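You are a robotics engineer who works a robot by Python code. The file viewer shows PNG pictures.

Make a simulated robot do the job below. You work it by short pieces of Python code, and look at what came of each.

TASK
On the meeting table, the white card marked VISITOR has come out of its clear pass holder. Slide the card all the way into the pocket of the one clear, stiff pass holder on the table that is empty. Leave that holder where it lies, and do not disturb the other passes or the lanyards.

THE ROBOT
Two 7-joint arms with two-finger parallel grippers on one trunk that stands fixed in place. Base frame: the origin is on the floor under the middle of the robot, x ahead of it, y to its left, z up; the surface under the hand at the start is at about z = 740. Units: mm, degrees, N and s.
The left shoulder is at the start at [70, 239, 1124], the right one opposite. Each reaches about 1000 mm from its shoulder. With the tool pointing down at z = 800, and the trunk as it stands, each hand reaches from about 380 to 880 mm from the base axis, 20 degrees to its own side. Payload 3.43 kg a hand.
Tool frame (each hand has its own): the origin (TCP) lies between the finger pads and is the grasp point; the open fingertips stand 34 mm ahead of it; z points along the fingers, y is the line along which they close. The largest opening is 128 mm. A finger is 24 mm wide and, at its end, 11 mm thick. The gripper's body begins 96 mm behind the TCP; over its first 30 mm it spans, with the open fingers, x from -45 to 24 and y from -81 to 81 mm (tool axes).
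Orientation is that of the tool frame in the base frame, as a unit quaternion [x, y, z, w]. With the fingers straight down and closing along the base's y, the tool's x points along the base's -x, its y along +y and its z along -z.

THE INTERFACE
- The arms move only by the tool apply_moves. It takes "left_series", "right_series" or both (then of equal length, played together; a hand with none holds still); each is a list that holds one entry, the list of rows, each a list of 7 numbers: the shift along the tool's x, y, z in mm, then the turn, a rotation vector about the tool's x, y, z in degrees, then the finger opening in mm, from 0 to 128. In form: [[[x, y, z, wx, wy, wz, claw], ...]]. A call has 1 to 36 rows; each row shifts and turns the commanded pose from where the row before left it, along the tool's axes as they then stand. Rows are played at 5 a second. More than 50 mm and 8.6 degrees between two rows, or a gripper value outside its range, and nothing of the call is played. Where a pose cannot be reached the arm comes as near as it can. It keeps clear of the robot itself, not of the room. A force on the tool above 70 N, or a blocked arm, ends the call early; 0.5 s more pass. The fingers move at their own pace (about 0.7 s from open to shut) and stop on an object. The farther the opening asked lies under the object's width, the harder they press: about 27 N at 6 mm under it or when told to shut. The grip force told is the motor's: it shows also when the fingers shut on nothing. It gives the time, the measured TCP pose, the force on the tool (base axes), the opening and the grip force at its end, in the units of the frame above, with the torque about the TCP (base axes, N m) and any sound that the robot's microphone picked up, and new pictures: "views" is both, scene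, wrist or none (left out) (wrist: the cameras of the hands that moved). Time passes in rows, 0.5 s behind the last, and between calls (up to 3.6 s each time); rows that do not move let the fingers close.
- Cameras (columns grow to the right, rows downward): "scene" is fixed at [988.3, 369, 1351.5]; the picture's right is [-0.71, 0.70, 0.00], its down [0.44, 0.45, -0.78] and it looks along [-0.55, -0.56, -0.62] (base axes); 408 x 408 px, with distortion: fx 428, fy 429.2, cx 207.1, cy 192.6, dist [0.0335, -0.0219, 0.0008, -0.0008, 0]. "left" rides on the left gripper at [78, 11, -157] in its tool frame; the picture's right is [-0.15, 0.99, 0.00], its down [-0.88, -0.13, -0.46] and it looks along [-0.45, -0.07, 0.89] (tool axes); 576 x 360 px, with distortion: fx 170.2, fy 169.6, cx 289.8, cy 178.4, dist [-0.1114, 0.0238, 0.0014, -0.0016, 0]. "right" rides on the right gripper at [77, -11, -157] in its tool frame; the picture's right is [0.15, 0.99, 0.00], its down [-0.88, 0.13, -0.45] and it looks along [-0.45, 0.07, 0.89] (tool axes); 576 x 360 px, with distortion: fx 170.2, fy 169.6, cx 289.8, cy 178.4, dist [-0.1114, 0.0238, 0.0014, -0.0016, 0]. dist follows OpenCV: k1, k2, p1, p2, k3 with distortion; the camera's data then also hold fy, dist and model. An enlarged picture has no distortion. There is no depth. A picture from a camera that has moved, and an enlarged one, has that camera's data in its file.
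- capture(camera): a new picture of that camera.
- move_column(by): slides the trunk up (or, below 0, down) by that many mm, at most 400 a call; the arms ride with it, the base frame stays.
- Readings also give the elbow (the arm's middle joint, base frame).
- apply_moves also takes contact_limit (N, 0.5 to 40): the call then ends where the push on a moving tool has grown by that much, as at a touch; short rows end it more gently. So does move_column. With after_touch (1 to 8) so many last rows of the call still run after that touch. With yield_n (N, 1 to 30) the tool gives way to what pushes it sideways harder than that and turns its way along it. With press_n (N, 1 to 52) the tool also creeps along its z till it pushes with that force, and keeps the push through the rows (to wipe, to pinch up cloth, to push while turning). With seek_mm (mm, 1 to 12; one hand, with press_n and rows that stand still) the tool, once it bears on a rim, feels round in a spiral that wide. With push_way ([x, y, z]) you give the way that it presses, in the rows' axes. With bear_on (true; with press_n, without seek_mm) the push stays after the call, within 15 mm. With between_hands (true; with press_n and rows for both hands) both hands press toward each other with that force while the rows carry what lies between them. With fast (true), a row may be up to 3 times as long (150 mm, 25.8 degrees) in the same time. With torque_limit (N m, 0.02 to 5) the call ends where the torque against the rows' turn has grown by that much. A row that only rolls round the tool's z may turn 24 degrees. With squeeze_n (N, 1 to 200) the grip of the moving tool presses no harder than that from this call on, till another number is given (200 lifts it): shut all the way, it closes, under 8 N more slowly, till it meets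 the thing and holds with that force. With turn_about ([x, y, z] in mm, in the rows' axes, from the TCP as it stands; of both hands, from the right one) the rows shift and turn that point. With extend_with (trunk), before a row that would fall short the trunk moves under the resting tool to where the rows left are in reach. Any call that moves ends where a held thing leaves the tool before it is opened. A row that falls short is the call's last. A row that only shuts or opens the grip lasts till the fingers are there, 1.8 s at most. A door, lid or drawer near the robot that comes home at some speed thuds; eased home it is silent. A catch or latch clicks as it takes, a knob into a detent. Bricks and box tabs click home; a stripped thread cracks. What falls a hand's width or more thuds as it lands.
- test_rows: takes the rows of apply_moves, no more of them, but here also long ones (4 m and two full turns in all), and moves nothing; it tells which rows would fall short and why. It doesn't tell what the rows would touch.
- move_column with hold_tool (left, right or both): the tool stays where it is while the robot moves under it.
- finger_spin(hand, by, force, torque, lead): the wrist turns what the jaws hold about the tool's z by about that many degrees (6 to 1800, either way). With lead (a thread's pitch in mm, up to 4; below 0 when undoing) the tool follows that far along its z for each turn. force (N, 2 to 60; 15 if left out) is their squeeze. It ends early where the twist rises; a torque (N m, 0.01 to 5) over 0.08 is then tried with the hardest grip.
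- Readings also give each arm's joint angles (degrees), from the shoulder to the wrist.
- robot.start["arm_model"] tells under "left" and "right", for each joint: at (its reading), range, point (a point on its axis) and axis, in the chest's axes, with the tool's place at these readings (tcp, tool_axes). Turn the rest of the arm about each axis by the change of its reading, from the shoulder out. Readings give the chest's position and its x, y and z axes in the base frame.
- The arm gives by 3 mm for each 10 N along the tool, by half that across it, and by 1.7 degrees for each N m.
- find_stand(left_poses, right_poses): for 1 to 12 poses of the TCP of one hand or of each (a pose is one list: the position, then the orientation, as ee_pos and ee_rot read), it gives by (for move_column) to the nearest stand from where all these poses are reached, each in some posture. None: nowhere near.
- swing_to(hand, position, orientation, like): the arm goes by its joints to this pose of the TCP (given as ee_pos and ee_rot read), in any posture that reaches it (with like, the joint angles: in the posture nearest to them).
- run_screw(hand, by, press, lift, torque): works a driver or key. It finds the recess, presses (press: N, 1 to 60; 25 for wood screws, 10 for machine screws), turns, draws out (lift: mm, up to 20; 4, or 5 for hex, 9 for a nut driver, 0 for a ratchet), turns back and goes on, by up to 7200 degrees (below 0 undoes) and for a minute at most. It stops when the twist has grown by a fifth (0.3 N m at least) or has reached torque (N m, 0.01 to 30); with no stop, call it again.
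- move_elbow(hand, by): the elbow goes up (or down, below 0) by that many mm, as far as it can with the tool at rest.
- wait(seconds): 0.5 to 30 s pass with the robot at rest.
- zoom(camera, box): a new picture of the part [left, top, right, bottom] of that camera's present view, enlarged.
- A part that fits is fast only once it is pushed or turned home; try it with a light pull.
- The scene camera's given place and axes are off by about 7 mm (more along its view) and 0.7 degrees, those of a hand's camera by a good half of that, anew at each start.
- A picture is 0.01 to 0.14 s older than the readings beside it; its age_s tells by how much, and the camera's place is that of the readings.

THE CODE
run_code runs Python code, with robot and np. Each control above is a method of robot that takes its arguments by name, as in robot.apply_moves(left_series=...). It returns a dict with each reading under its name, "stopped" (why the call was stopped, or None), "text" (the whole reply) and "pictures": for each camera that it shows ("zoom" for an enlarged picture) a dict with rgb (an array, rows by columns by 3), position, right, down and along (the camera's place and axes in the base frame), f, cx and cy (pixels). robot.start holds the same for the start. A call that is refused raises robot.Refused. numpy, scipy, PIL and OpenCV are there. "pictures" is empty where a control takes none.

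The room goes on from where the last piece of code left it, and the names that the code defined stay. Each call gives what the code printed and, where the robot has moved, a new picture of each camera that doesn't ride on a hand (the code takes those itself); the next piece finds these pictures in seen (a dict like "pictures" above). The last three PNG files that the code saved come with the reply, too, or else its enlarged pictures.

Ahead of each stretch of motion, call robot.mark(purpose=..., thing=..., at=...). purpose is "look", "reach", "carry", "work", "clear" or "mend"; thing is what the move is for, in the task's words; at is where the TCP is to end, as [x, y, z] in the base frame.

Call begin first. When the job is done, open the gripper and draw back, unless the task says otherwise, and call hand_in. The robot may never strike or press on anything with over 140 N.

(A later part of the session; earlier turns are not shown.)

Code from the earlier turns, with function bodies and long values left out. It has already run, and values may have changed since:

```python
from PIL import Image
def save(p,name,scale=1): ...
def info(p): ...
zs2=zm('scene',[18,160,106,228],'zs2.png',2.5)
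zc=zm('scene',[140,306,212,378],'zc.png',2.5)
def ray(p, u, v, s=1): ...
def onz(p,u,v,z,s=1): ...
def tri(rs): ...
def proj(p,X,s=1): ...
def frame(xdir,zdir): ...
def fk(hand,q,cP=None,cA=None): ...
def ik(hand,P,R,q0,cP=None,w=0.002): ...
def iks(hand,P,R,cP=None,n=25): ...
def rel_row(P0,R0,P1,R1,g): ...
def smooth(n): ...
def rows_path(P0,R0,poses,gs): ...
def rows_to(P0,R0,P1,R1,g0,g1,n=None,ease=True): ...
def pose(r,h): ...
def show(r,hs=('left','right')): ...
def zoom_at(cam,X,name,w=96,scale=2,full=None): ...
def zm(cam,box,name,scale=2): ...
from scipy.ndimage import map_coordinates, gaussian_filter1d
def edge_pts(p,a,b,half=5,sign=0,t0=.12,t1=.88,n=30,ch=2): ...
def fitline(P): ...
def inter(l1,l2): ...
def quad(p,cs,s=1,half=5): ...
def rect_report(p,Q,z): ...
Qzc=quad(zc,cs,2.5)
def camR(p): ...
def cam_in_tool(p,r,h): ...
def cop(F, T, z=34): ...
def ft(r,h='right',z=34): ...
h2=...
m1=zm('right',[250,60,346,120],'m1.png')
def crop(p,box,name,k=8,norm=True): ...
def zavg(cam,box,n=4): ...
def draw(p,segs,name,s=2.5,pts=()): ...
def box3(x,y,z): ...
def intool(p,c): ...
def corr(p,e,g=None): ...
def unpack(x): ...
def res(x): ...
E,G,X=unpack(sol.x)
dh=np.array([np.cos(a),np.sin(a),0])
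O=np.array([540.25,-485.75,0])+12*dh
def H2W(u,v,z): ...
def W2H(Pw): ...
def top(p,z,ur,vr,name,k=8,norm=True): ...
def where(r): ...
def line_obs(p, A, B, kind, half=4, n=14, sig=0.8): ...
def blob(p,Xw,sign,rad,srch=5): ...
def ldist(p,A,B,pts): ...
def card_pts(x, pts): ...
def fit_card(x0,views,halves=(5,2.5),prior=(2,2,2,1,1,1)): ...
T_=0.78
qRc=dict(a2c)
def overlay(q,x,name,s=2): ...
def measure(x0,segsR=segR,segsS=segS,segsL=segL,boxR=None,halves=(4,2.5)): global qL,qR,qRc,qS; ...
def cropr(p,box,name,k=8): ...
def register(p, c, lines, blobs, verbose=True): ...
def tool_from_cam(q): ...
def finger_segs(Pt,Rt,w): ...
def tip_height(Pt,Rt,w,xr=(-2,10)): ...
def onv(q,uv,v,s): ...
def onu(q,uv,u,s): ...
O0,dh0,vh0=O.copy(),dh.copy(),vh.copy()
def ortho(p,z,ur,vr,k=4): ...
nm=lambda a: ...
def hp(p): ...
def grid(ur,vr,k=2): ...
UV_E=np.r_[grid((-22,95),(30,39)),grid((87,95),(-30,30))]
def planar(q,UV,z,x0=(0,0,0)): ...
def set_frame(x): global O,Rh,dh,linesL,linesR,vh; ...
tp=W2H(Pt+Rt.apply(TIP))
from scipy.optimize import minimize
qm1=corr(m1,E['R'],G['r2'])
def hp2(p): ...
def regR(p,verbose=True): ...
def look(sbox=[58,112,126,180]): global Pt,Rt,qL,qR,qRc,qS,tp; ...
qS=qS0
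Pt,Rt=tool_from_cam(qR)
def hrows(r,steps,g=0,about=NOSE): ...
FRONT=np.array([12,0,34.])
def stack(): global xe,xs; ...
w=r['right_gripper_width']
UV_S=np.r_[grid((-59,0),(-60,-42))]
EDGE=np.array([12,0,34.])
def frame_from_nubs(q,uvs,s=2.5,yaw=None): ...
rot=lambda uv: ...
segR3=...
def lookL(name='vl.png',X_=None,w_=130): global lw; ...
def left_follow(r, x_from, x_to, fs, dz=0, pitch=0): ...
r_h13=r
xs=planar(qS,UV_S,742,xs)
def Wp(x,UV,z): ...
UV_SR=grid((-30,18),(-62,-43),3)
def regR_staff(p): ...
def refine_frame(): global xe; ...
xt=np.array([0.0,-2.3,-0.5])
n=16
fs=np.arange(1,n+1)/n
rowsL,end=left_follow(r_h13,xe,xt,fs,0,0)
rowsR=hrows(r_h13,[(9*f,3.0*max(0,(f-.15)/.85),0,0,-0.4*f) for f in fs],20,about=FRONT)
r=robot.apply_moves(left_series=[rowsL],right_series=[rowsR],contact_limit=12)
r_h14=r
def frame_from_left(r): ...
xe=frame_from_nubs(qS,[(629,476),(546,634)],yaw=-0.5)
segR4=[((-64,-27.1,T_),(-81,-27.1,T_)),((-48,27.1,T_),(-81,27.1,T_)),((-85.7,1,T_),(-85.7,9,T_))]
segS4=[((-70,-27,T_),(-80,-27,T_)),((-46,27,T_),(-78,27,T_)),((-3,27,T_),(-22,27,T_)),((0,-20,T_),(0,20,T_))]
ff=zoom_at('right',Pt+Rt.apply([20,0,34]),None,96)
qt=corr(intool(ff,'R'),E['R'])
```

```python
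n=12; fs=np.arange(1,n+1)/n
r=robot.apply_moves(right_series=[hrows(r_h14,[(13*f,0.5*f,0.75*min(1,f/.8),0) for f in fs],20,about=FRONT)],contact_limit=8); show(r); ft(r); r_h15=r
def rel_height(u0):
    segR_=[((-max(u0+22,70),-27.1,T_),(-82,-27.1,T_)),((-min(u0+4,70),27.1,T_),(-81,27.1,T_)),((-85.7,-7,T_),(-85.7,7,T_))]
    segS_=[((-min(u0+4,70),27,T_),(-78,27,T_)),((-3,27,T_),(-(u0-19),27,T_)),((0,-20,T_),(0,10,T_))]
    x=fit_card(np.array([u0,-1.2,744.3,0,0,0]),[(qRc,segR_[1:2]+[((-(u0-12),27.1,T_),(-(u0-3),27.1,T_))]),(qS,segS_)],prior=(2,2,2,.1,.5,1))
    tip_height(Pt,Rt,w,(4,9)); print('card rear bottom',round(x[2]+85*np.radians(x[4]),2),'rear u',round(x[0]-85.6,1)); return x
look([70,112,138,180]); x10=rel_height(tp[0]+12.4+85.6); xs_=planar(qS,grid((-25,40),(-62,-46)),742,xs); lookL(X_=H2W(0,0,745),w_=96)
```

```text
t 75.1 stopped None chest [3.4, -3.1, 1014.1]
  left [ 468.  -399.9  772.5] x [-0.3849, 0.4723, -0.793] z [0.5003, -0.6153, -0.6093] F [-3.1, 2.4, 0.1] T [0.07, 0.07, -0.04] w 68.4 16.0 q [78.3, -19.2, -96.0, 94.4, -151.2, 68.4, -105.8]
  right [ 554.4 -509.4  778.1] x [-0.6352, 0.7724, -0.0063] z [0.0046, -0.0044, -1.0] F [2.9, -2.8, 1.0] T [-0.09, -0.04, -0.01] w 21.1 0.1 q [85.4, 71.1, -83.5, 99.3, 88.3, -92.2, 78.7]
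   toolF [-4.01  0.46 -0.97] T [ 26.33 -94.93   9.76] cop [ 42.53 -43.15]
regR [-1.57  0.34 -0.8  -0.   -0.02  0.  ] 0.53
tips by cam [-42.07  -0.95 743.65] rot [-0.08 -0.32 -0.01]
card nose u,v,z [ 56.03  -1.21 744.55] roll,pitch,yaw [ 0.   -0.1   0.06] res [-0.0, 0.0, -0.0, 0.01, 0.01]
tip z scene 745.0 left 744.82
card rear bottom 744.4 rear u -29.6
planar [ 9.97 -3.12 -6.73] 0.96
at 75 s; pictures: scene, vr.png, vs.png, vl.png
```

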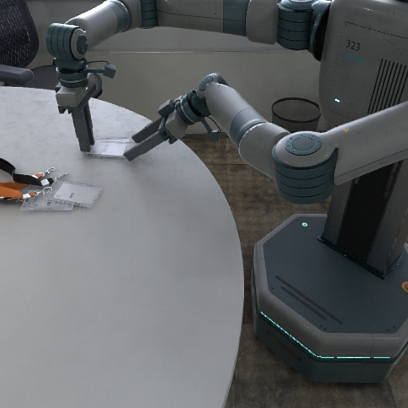

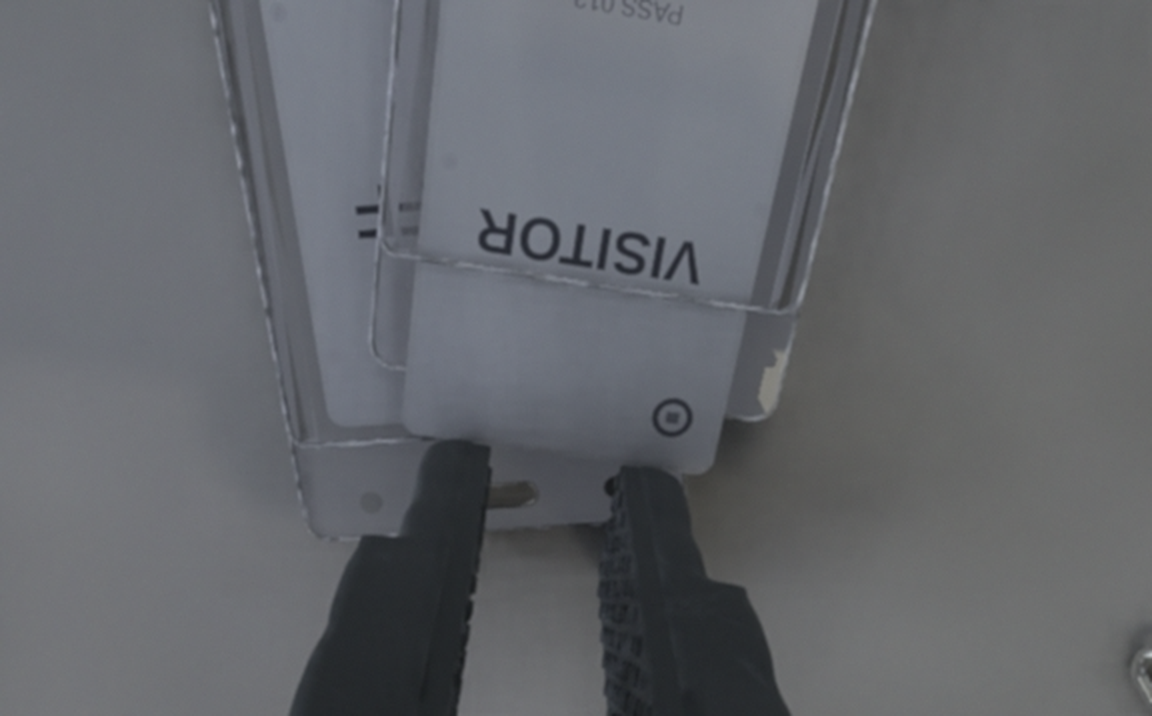

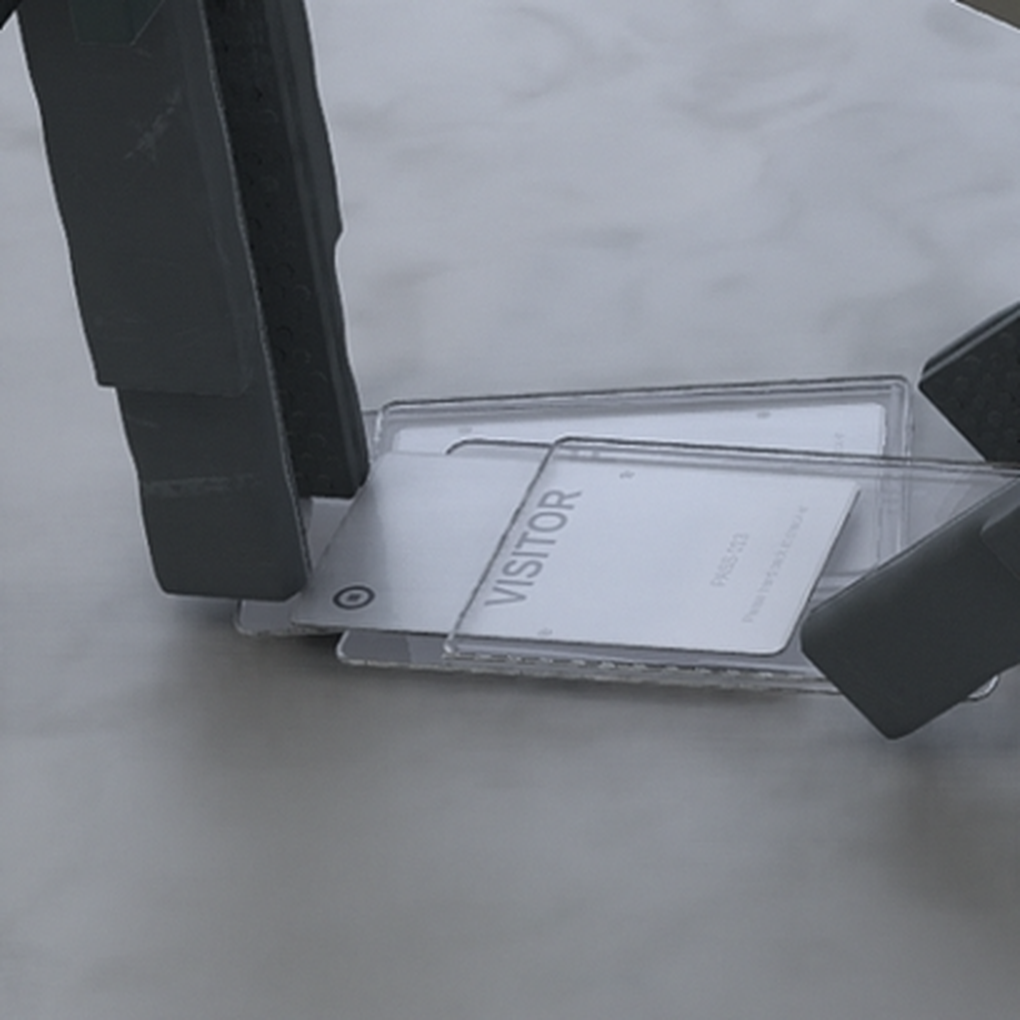

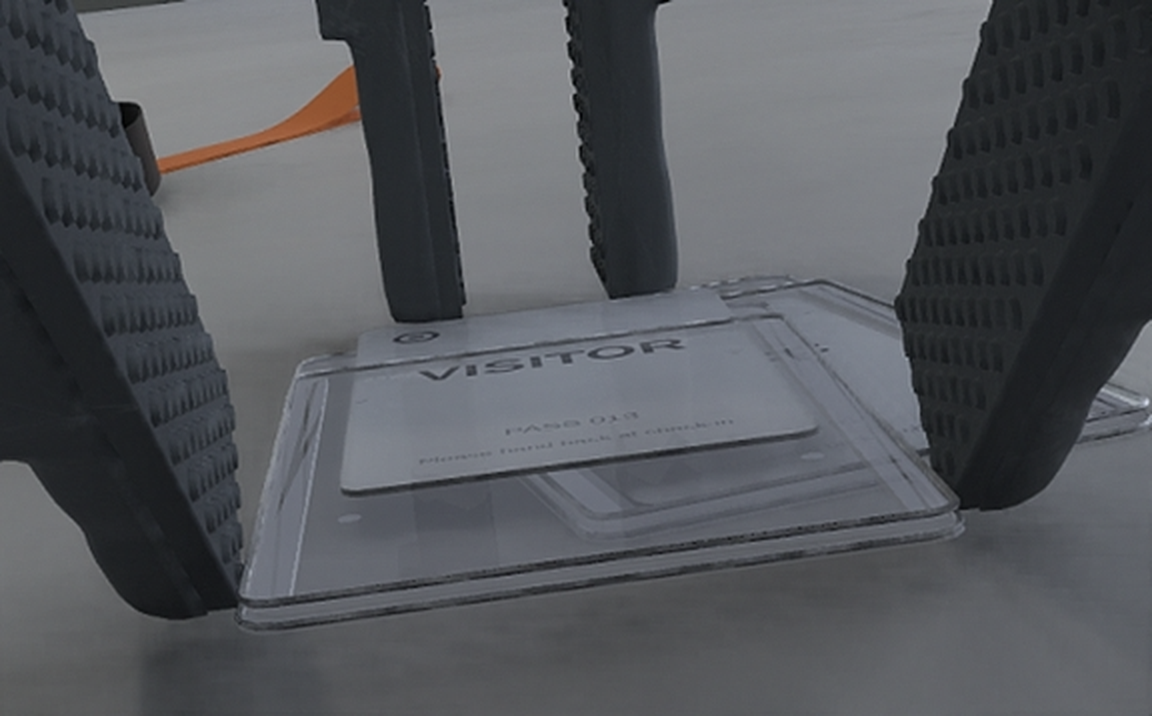

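```python
n=7; fs=np.arange(1,n+1)/n
r=robot.apply_moves(right_series=[hrows(r_h15,[(7.5*f,0.2*f,-0.25*f,0) for f in fs],20,about=FRONT)],contact_limit=6); show(r); ft(r); r_h16=r
look([70,112,138,180]); x10=rel_height(tp[0]+12.4+85.6); xs_=planar(qS,grid((-20,40),(-62,-46)),742,xs); lookL(X_=H2W(0,0,745),w_=96)
```

```text
t 76.9 stopped None chest [3.4, -3.1, 1014.1]
  left [ 468.1 -399.9  772.5] x [-0.3849, 0.4723, -0.793] z [0.5003, -0.6153, -0.6093] F [-2.6, 3.2, -0.7] T [0.06, 0.08, -0.01] w 68.4 16.6 q [78.3, -19.2, -96.0, 94.4, -151.2, 68.4, -105.8]
  right [ 550.8 -504.4  779. ] x [-0.6352, 0.7724, -0.0054] z [0.0054, -0.0026, -1.0] F [2.4, -2.8, -0.1] T [-0.08, -0.1, -0.04] w 21.1 0.1 q [85.3, 71.4, -83.4, 100.7, 88.4, -92.2, 79.9]
   toolF [-3.69  0.07  0.12] T [ -26.21 -125.41   39.82] cop None
regR [-0.02 -0.18 -2.45  0.   -0.05  0.02] 0.48
tips by cam [-34.76  -1.09 743.95] rot [-0.08 -0.28  0.02]
card nose u,v,z [ 63.04  -0.98 744.72] roll,pitch,yaw [ 0.01 -0.16  0.22] res [-0.0, -0.0, -0.03, 0.05, -0.16]
tip z scene 745.1 left 744.92
card rear bottom 744.48 rear u -22.6
planar [10.06 -3.14 -6.74] 0.96
at 77 s; pictures: scene, vr.png, vs.png, vl.png
```

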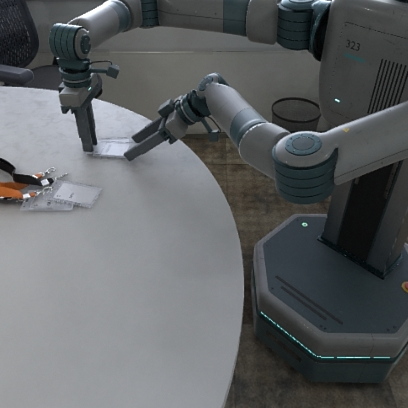

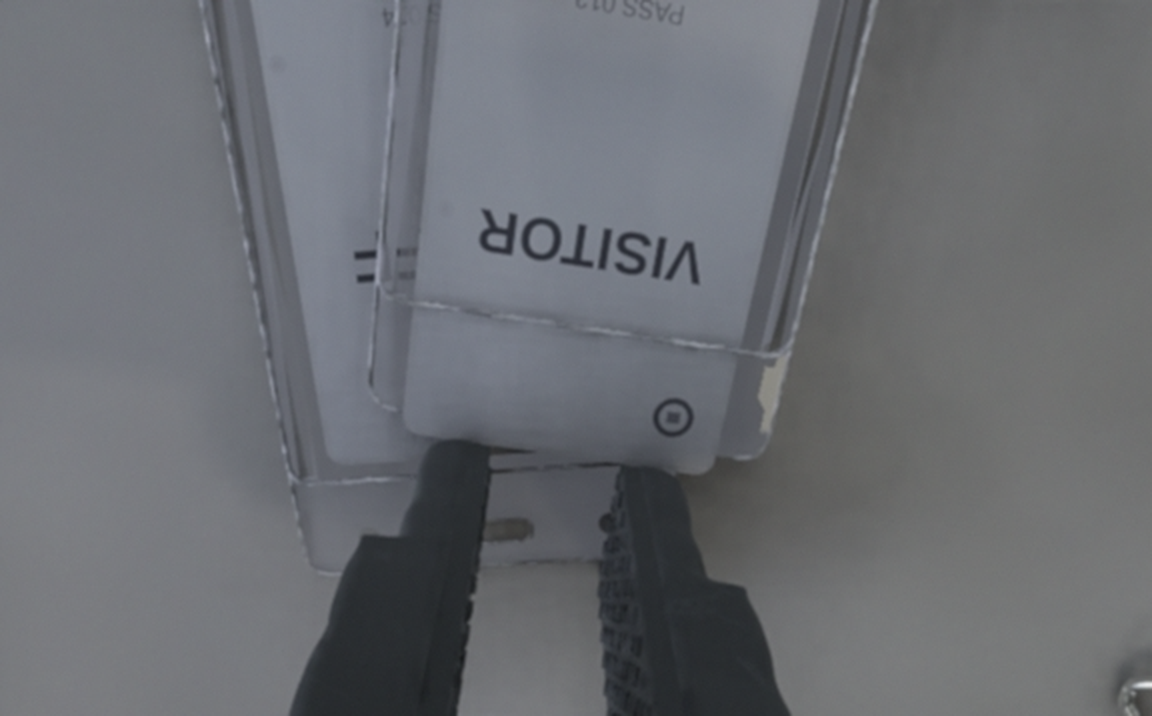

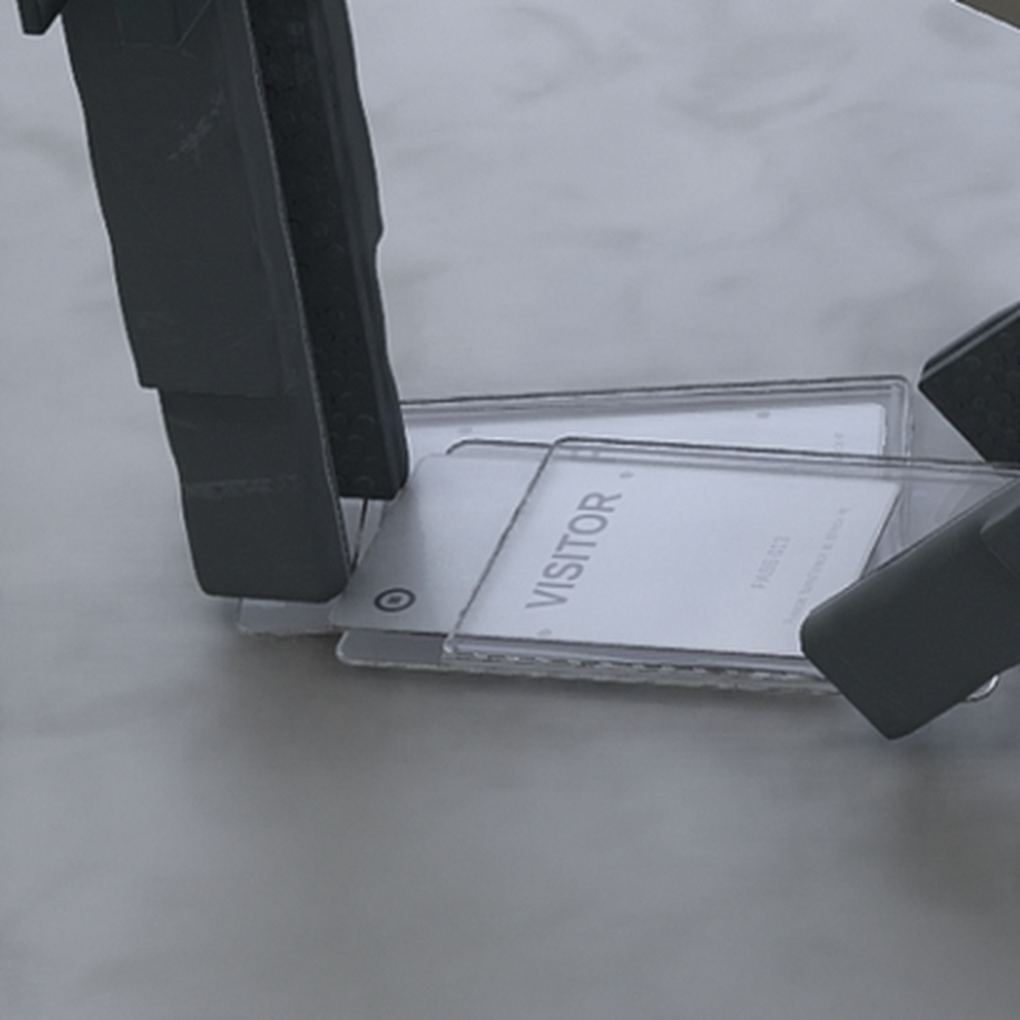

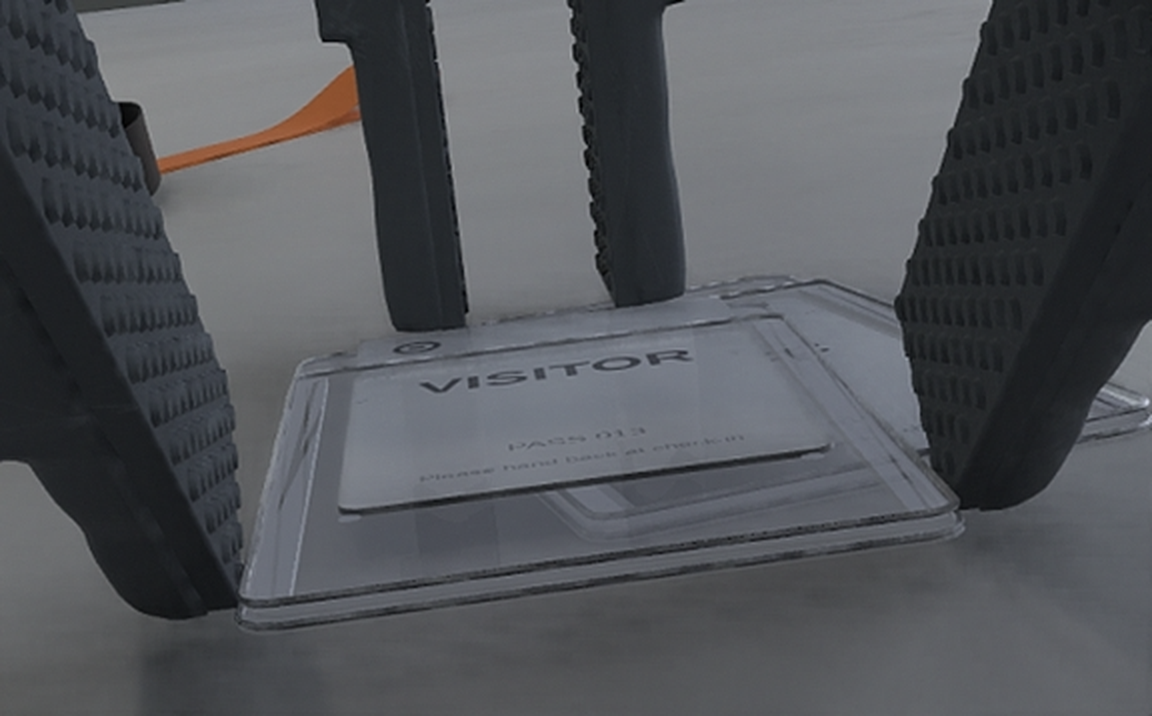

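```python
stR=[(1,0,-.07,0),(2,0,-.14,0),(3,0,-.2,0),(3.8,0,-.25,0),(4.5,0,-.3,0),(4.9,0,-.55,0),(5.2,0,-.85,0),(5.5,0,-1.15,0)]+[(u,0,-1.3-.02*(u-6),0) for u in (6,6.6,7.2,7.9,8.7,9.6,10.6,11.6)]
fsL=[0]*8+[.15,.3,.5,.7,.85,1,1,1]
rowsL,end=left_follow(r_h16,xe,xe+[-2,0,0],fsL)
r=robot.apply_moves(left_series=[rowsL],right_series=[hrows(r_h16,stR,20,about=FRONT)],contact_limit=11); show(r); ft(r); r_h17=r
look([70,112,138,180]); where(r); xs_=planar(qS,grid((-15,40),(-62,-46)),742,xs); lookL(X_=H2W(0,0,745),w_=96)
```

```text
t 80.5 stopped None chest [3.3, -2.9, 1014.2]
  left [ 467.9 -400.4  773.3] x [-0.3857, 0.4732, -0.792] z [0.5012, -0.6133, -0.6105] F [-4.1, 4.5, 0.3] T [0.08, 0.07, 0.0] w 68.4 15.9 q [78.4, -19.3, -96.0, 93.9, -150.8, 68.1, -106.2]
  right [ 544.7 -494.5  776.9] x [-0.6338, 0.7735, -0.0081] z [0.0064, -0.0052, -1.0] F [4.6, -5.2, 0.0] T [-0.18, -0.13, 0.0] w 21.1 0.1 q [85.0, 71.9, -83.2, 103.1, 88.1, -92.1, 81.8]
   toolF [-6.94  0.26  0.06] T [  13.52 -221.62   -0.47] cop None
regR [ 1.19 -1.28 -1.   -0.01 -0.05  0.03] 0.41
tips by cam [-26.12  -1.18 743.52] rot [-0.06 -0.59  0.07]
nose [ 46.98  -0.16 742.33] tips [-23.62  -0.1  742.9 ] rot [-0.09 -0.46  0.07] | left edge [ 78.52   0.19 743.04] ly 0.0007
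planar [10.05 -3.13 -6.77] 0.96
at 81 s; pictures: scene, vr.png, vs.png, vl.png
```

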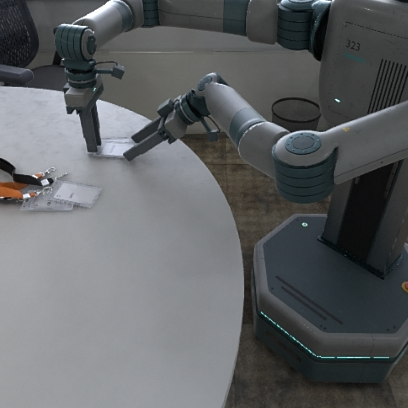

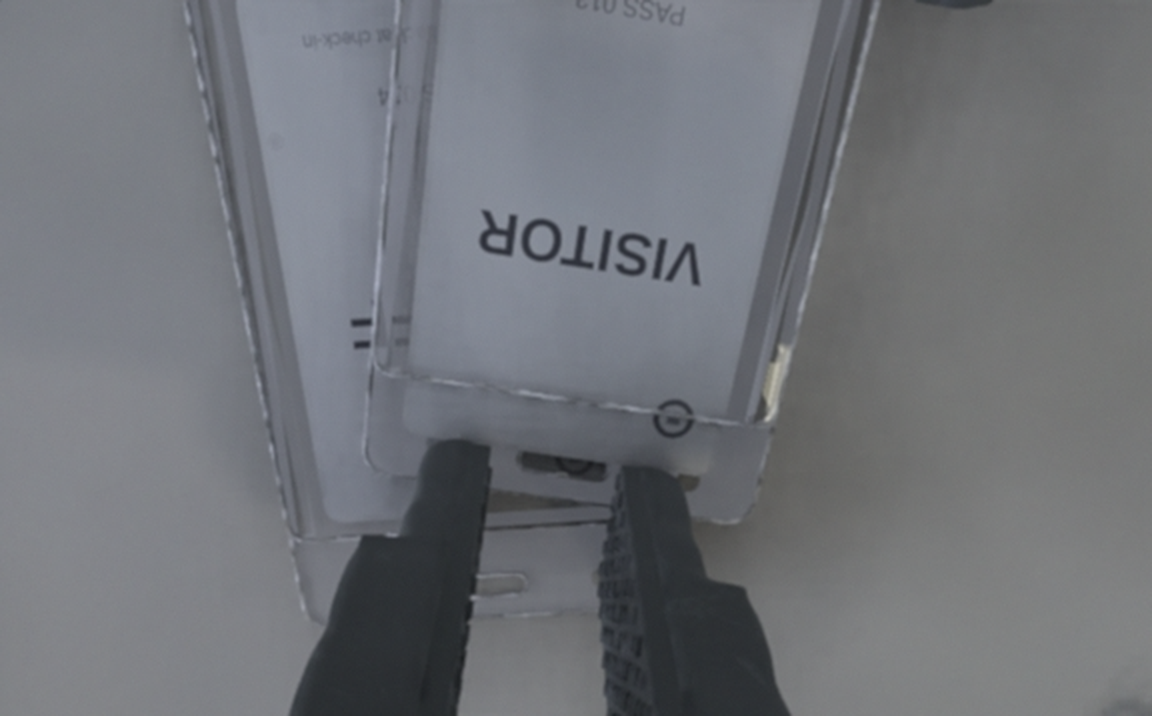

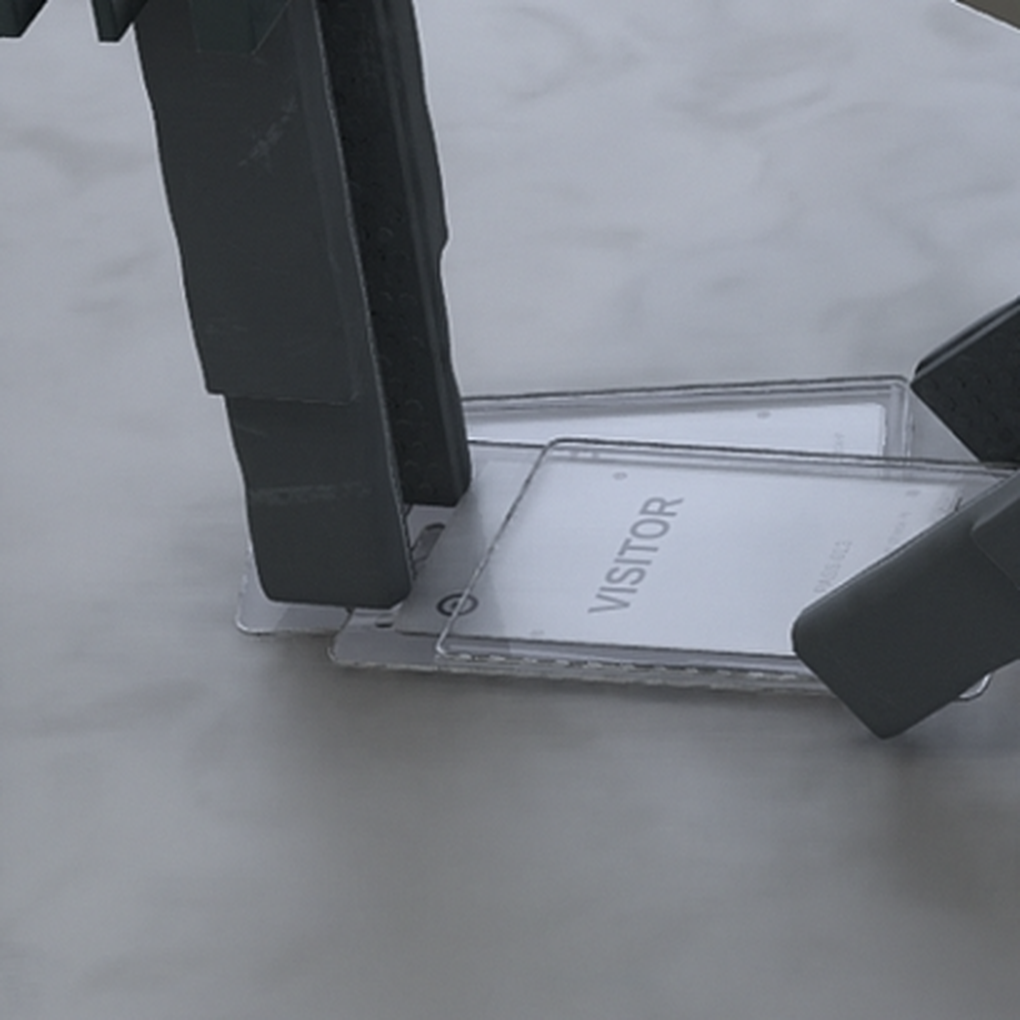

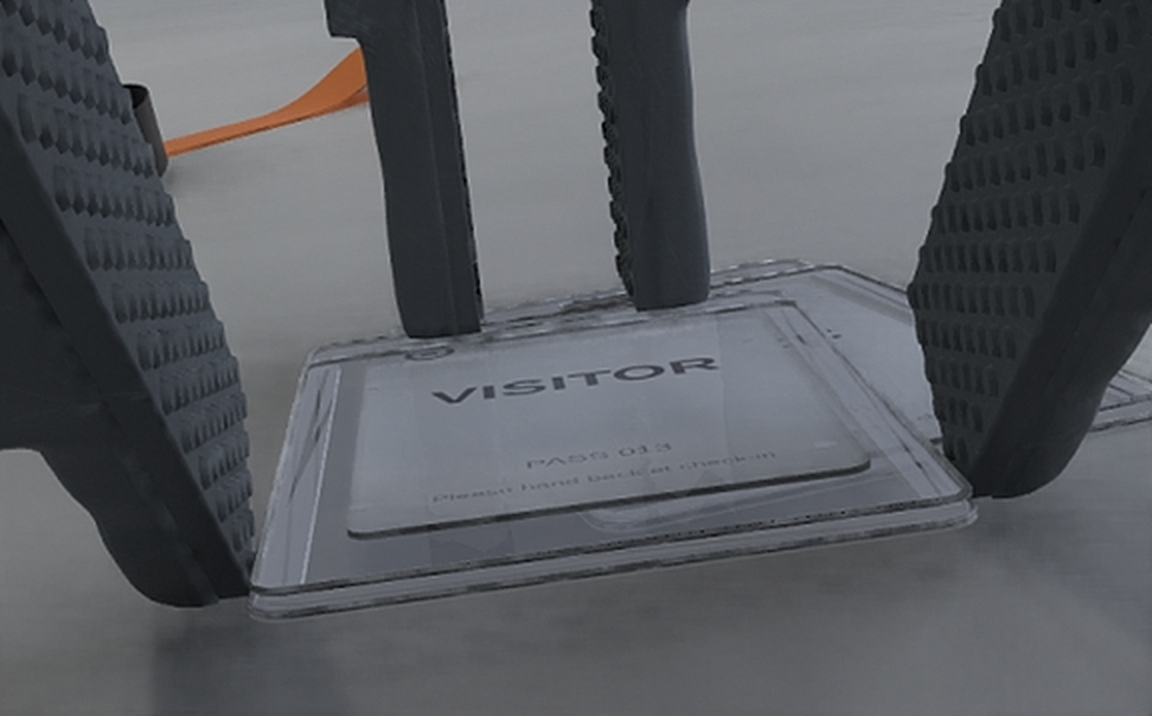

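```python
us=[1,2,3,4,5,6,7,8,8.8,9.5,10.1,10.7,11.3,11.9,12.5,13.1]
r=robot.apply_moves(right_series=[hrows(r_h17,[(u,0,-0.05*u,-0.03*u) for u in us],20,about=FRONT)],contact_limit=5); show(r); ft(r); r_h18=r
print(r['text'][-200:])
xe=np.array([0.6,-2.1,-0.5]); set_frame(xe)
save(zoom_at('right',H2W(2,0,745),None,96),'vr.png',2); save(zm('scene',[74,112,142,180],None),'vs.png',2.5); lookL(X_=H2W(20,0,745),w_=96); where(r)
```

```text
t 84.5 stopped stopped in row 16 (right hand): the force on the tool changed by as much as was asked; the commanded pose now lies on the row's line, as far along as the tool got chest [3.4, -3.0, 1014.1]
  left [ 468.8 -399.7  771.7] x [-0.3887, 0.4757, -0.7891] z [0.4997, -0.6107, -0.6143] F [-1.1, 1.2, 0.6] T [0.02, -0.01, -0.02] w 68.4 16.8 q [78.5, -19.3, -96.0, 94.0, -150.5, 68.3, -106.1]
  right [ 537.3 -485.5  777.9] x [-0.6338, 0.7735, -0.0071] z [0.0037, -0.0062, -1.0] F [0.8, -1.9, 0.3] T [-0.02, -0.01, 0.0] w 21.1 0.0 q [84.8, 72.0, -83.0, 105.1, 88.2, -92.3, 83.6]
   toolF [-1.98 -0.59 -0.29] T [  4.94 -21.81  -0.01] cop None
, 1.0, 0.003], [0.0036, -0.003, 1.0]]
stopped in row 16 (right hand): the force on the tool changed by as much as was asked; the commanded pose now lies on the row's line, as far along as the tool got
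nose [ 59.8   -0.23 743.4 ] tips [-10.79  -0.17 743.9 ] rot [ 0.06 -0.41  0.07] | left edge [ 79.77   1.37 741.35] ly 0.0004
at 84 s; pictures: scene, vr.png, vs.png, vl.png
```

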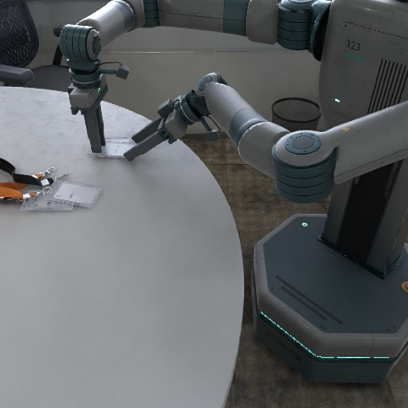

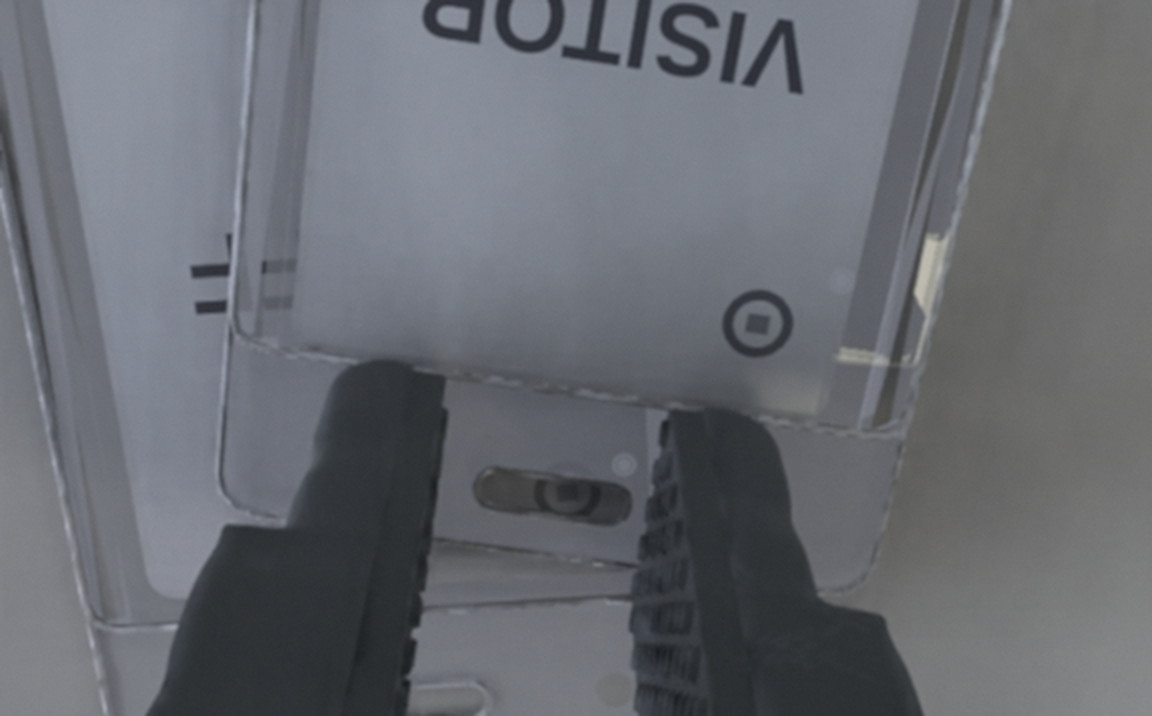

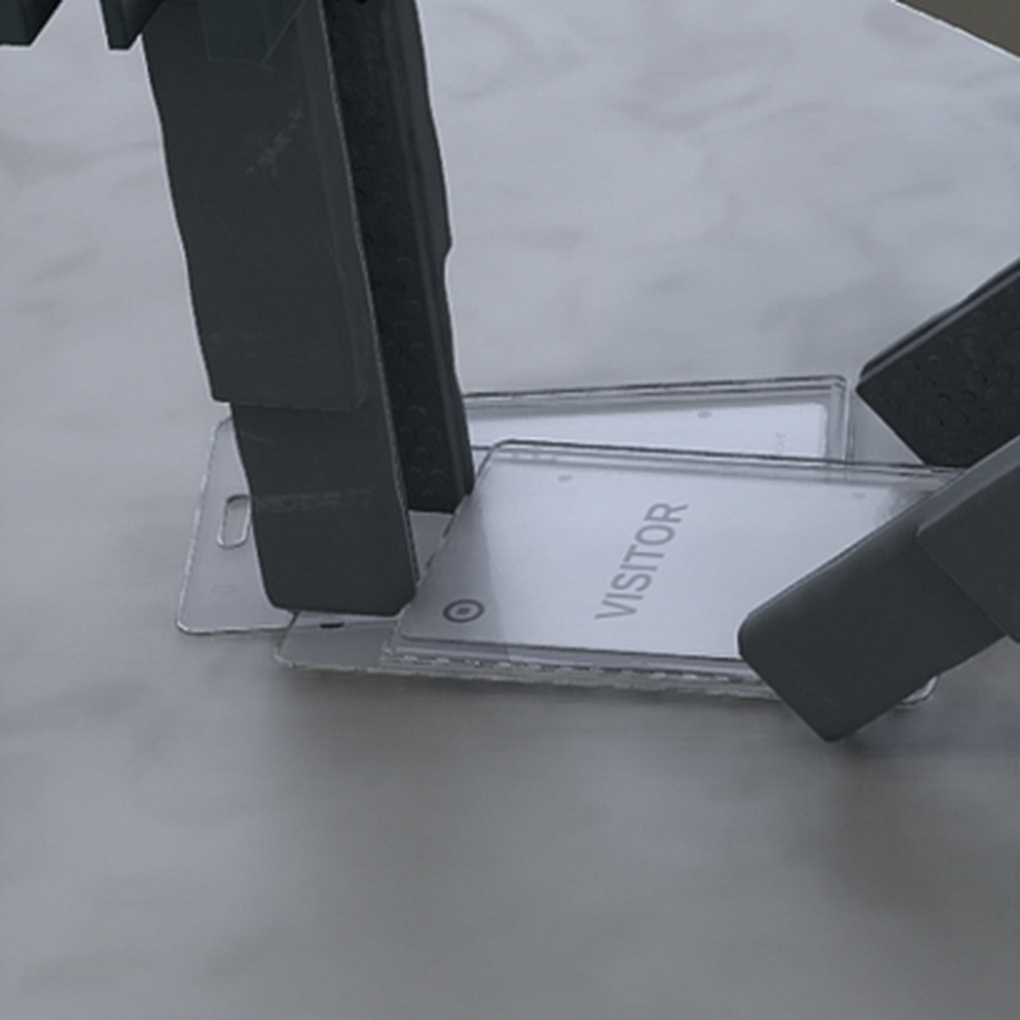

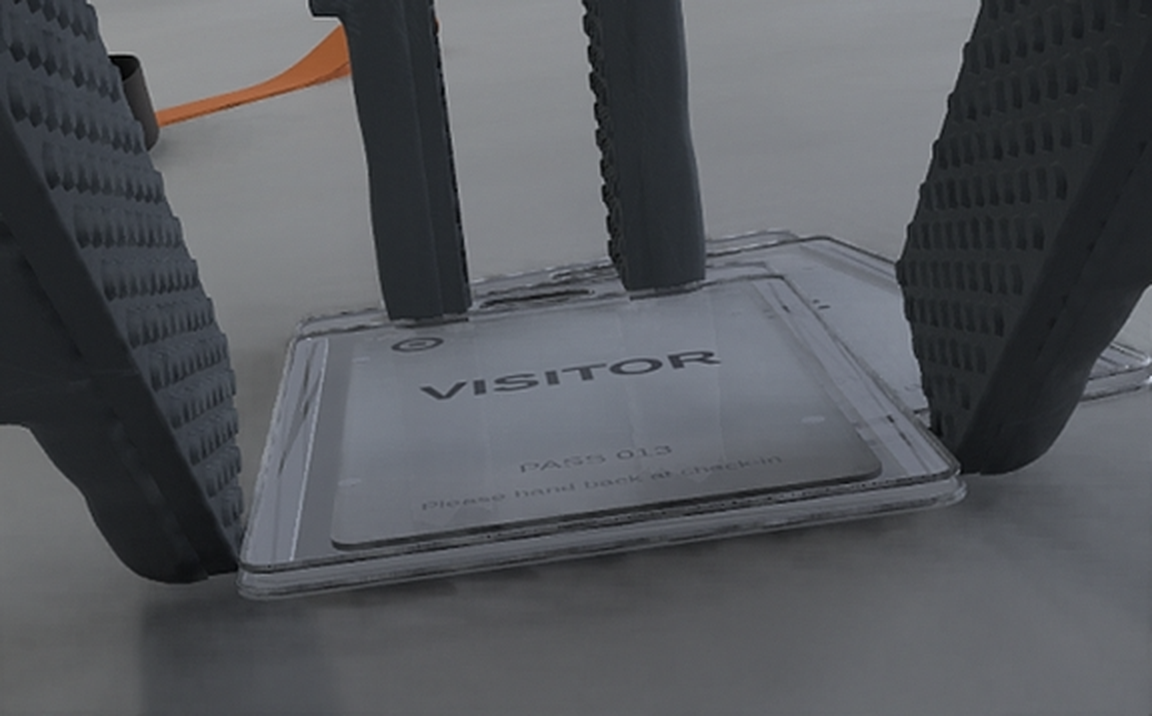

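```python
pr=corr(zavg('right',[222,70,382,170],3),E['R'],np.array([0,0,-.8,0,0,0])); top(pr,745,(-10,75),(-45,45),'t1.png',10)
qS=corr(zavg('scene',[74,112,142,180],3),E['S'])
xe2=frame_from_nubs(qS,[(565,478),(481,636)],yaw=-0.5); set_frame(xe2); print(xe2)
print('logo',W2H(onz(qS,462,611,744.9,2.5)))
Pq=np.array([onz(corr(zc,E['S']),*a,741) for a in Qzc]); lg=onz(corr(zc,E['S']),182,640,741,2.5); d_=(Pq[2]-Pq[3])/np.linalg.norm(Pq[2]-Pq[3]); print('logo from rear edge',(lg-Pq[3])@d_)
crop(qS,[100,165,240,285],'k1.png',8)
```

```text
nubs [[ 16.01 -27.27]
 [ 15.9   23.59]] 50.8645097859442 0.12007178795892344
[ 0.95 -1.71 -0.5 ]
logo [  9.85  17.16 744.9 ]
logo from rear edge 9.504426354328173
at 84 s; pictures: t1.png, k1.png
```

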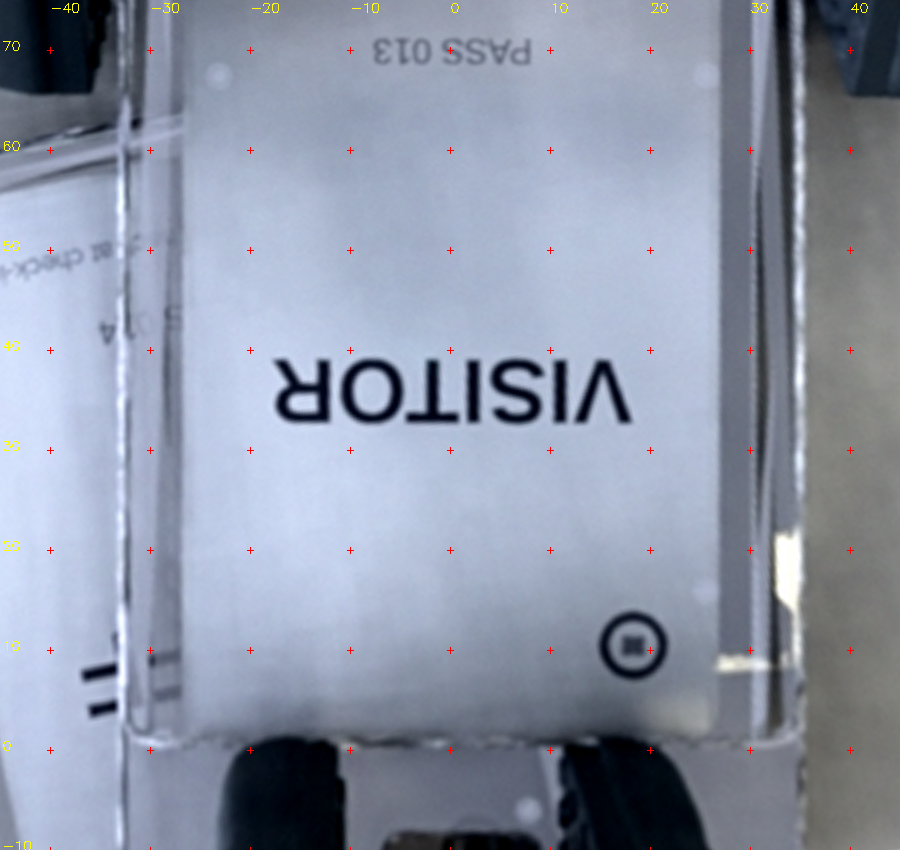

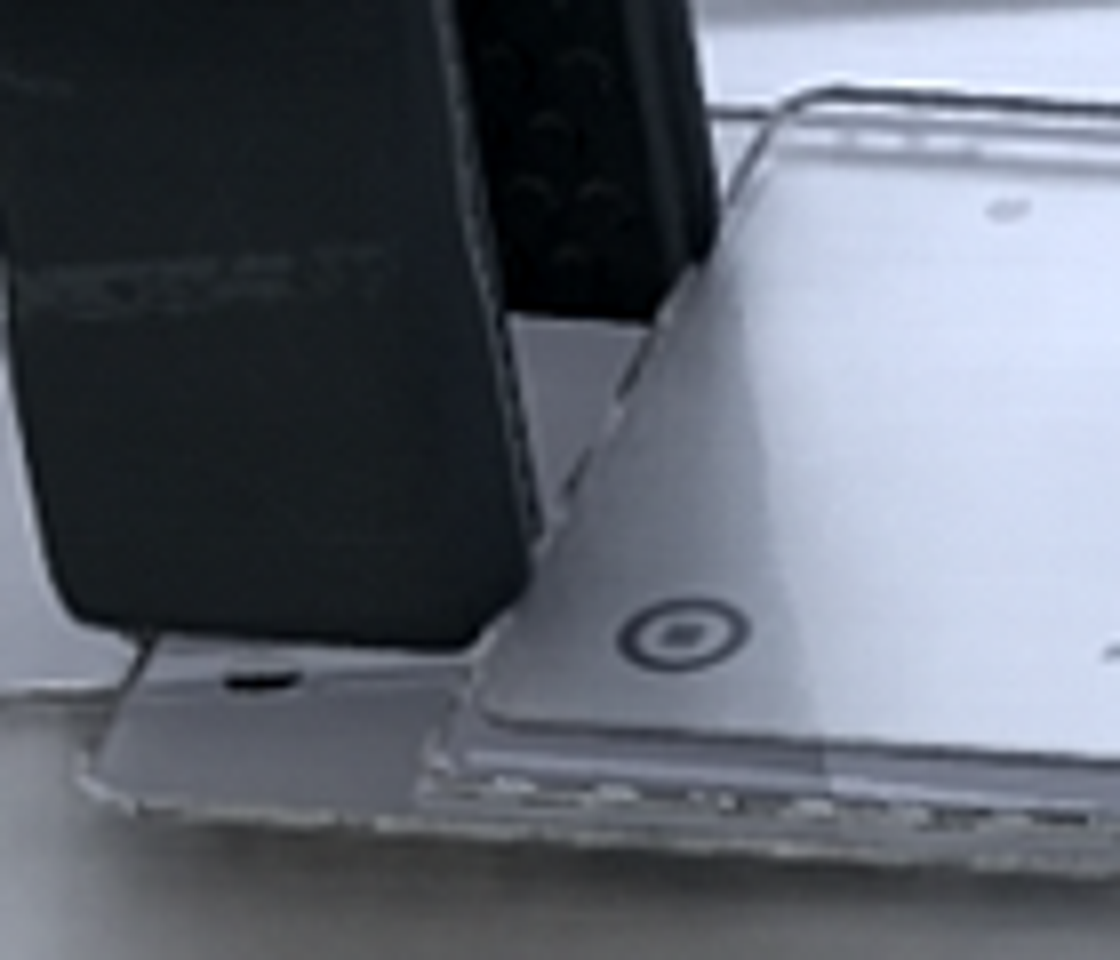

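```python
P,R=pose(r_h18,'right'); Pl_,Rl_=pose(r_h18,'left')
offR=[(-1,0.5),(-2.2,1.8),(-3.5,4),(-5,8),(-8,15),(-12,25),(-18,38),(-25,54),(-32,72),(-39,90),(-46,107),(-52,122),(-56,134),(-59,143),(-60,148),(-60,150)]
gR=[20]*6+[30,45,60,75,90,100,100,100,100,100]
offL=[(0,0)]*7+[(0,2),(1,7),(5,17),(14,35),(28,60),(44,88),(58,112),(67,126),(70,130)]
gL=[0,0,0,72,78,86,86]+[86,86,86,90,95,100,100,100,100]
rowsR=rows_path(P,R,[(P+a*dh+[0,0,b],R) for a,b in offR],gR)
rowsL=rows_path(Pl_,Rl_,[(Pl_+a*np.array([-.2,1.1,0])+[0,0,b],Rl_) for a,b in offL],gL)
tr=robot.test_rows(left_series=[rowsL],right_series=[rowsR])['text'];print(tr)
if 'every row is in reach' in tr:
    robot.mark(purpose='clear',thing='pass holder with the VISITOR card',at=(P-60*dh+[0,0,150]).tolist())
    r=robot.apply_moves(left_series=[rowsL],right_series=[rowsR]); show(r); r_end=r; print(r['text'][-200:])
pe=zm('scene',[78,114,146,182],'e1.png',2.5); q=corr(pe,E['S'])
print('holder');planar(q,UV_E,745,(1,-2,-.5)); print('staff');planar(q,UV_S,742,xs)
pe2=zm('scene',[18,160,106,228],None)
A_=np.asarray(zs2['rgb'],float).mean(2);B_=np.asarray(pe2['rgb'],float).mean(2); B_*=A_.mean()/B_.mean()
Image.fromarray(np.clip(np.stack([A_,B_,B_],2),0,255).astype(np.uint8)).resize((816,816),Image.LANCZOS).save('e2.png')
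zoom_at('right',H2W(30,-10,745),'e3.png',150)
```

```text
every row is in reach
t 88.0 stopped None chest [4.3, -2.9, 1016.3]
  left [ 454.  -322.8  901.9] x [-0.3868, 0.474, -0.791] z [0.5, -0.613, -0.6118] F [-0.3, -0.1, -0.3] T [-0.01, -0.03, 0.02] w 100.5 0.1 q [89.4, -11.1, -84.5, 111.2, -138.6, 79.0, -105.9]
  right [ 575.  -534.4  926.9] x [-0.6338, 0.7735, -0.0001] z [0.0035, 0.0028, -1.0] F [-0.8, 0.5, 0.2] T [0.04, 0.0, -0.02] w 99.7 0.0 q [97.6, 66.7, -77.0, 88.1, 92.3, -109.7, 72.7]
n about the tool's z of: [100.0, -240.0]
trunk travel left (down, up): [-495.0, 445.0]
chest position: [4.3, -2.9, 1016.3]
chest axes: [[1.0, 0.0, -0.0037], [0.0, 1.0, 0.0027], [0.0037, -0.0027, 1.0]]
holder
planar [ 1.41 -2.09 -0.54] 0.42
staff
planar [10.02 -3.1  -6.92] 0.97
at 88 s; pictures: scene, e1.png, e2.png, e3.png
```

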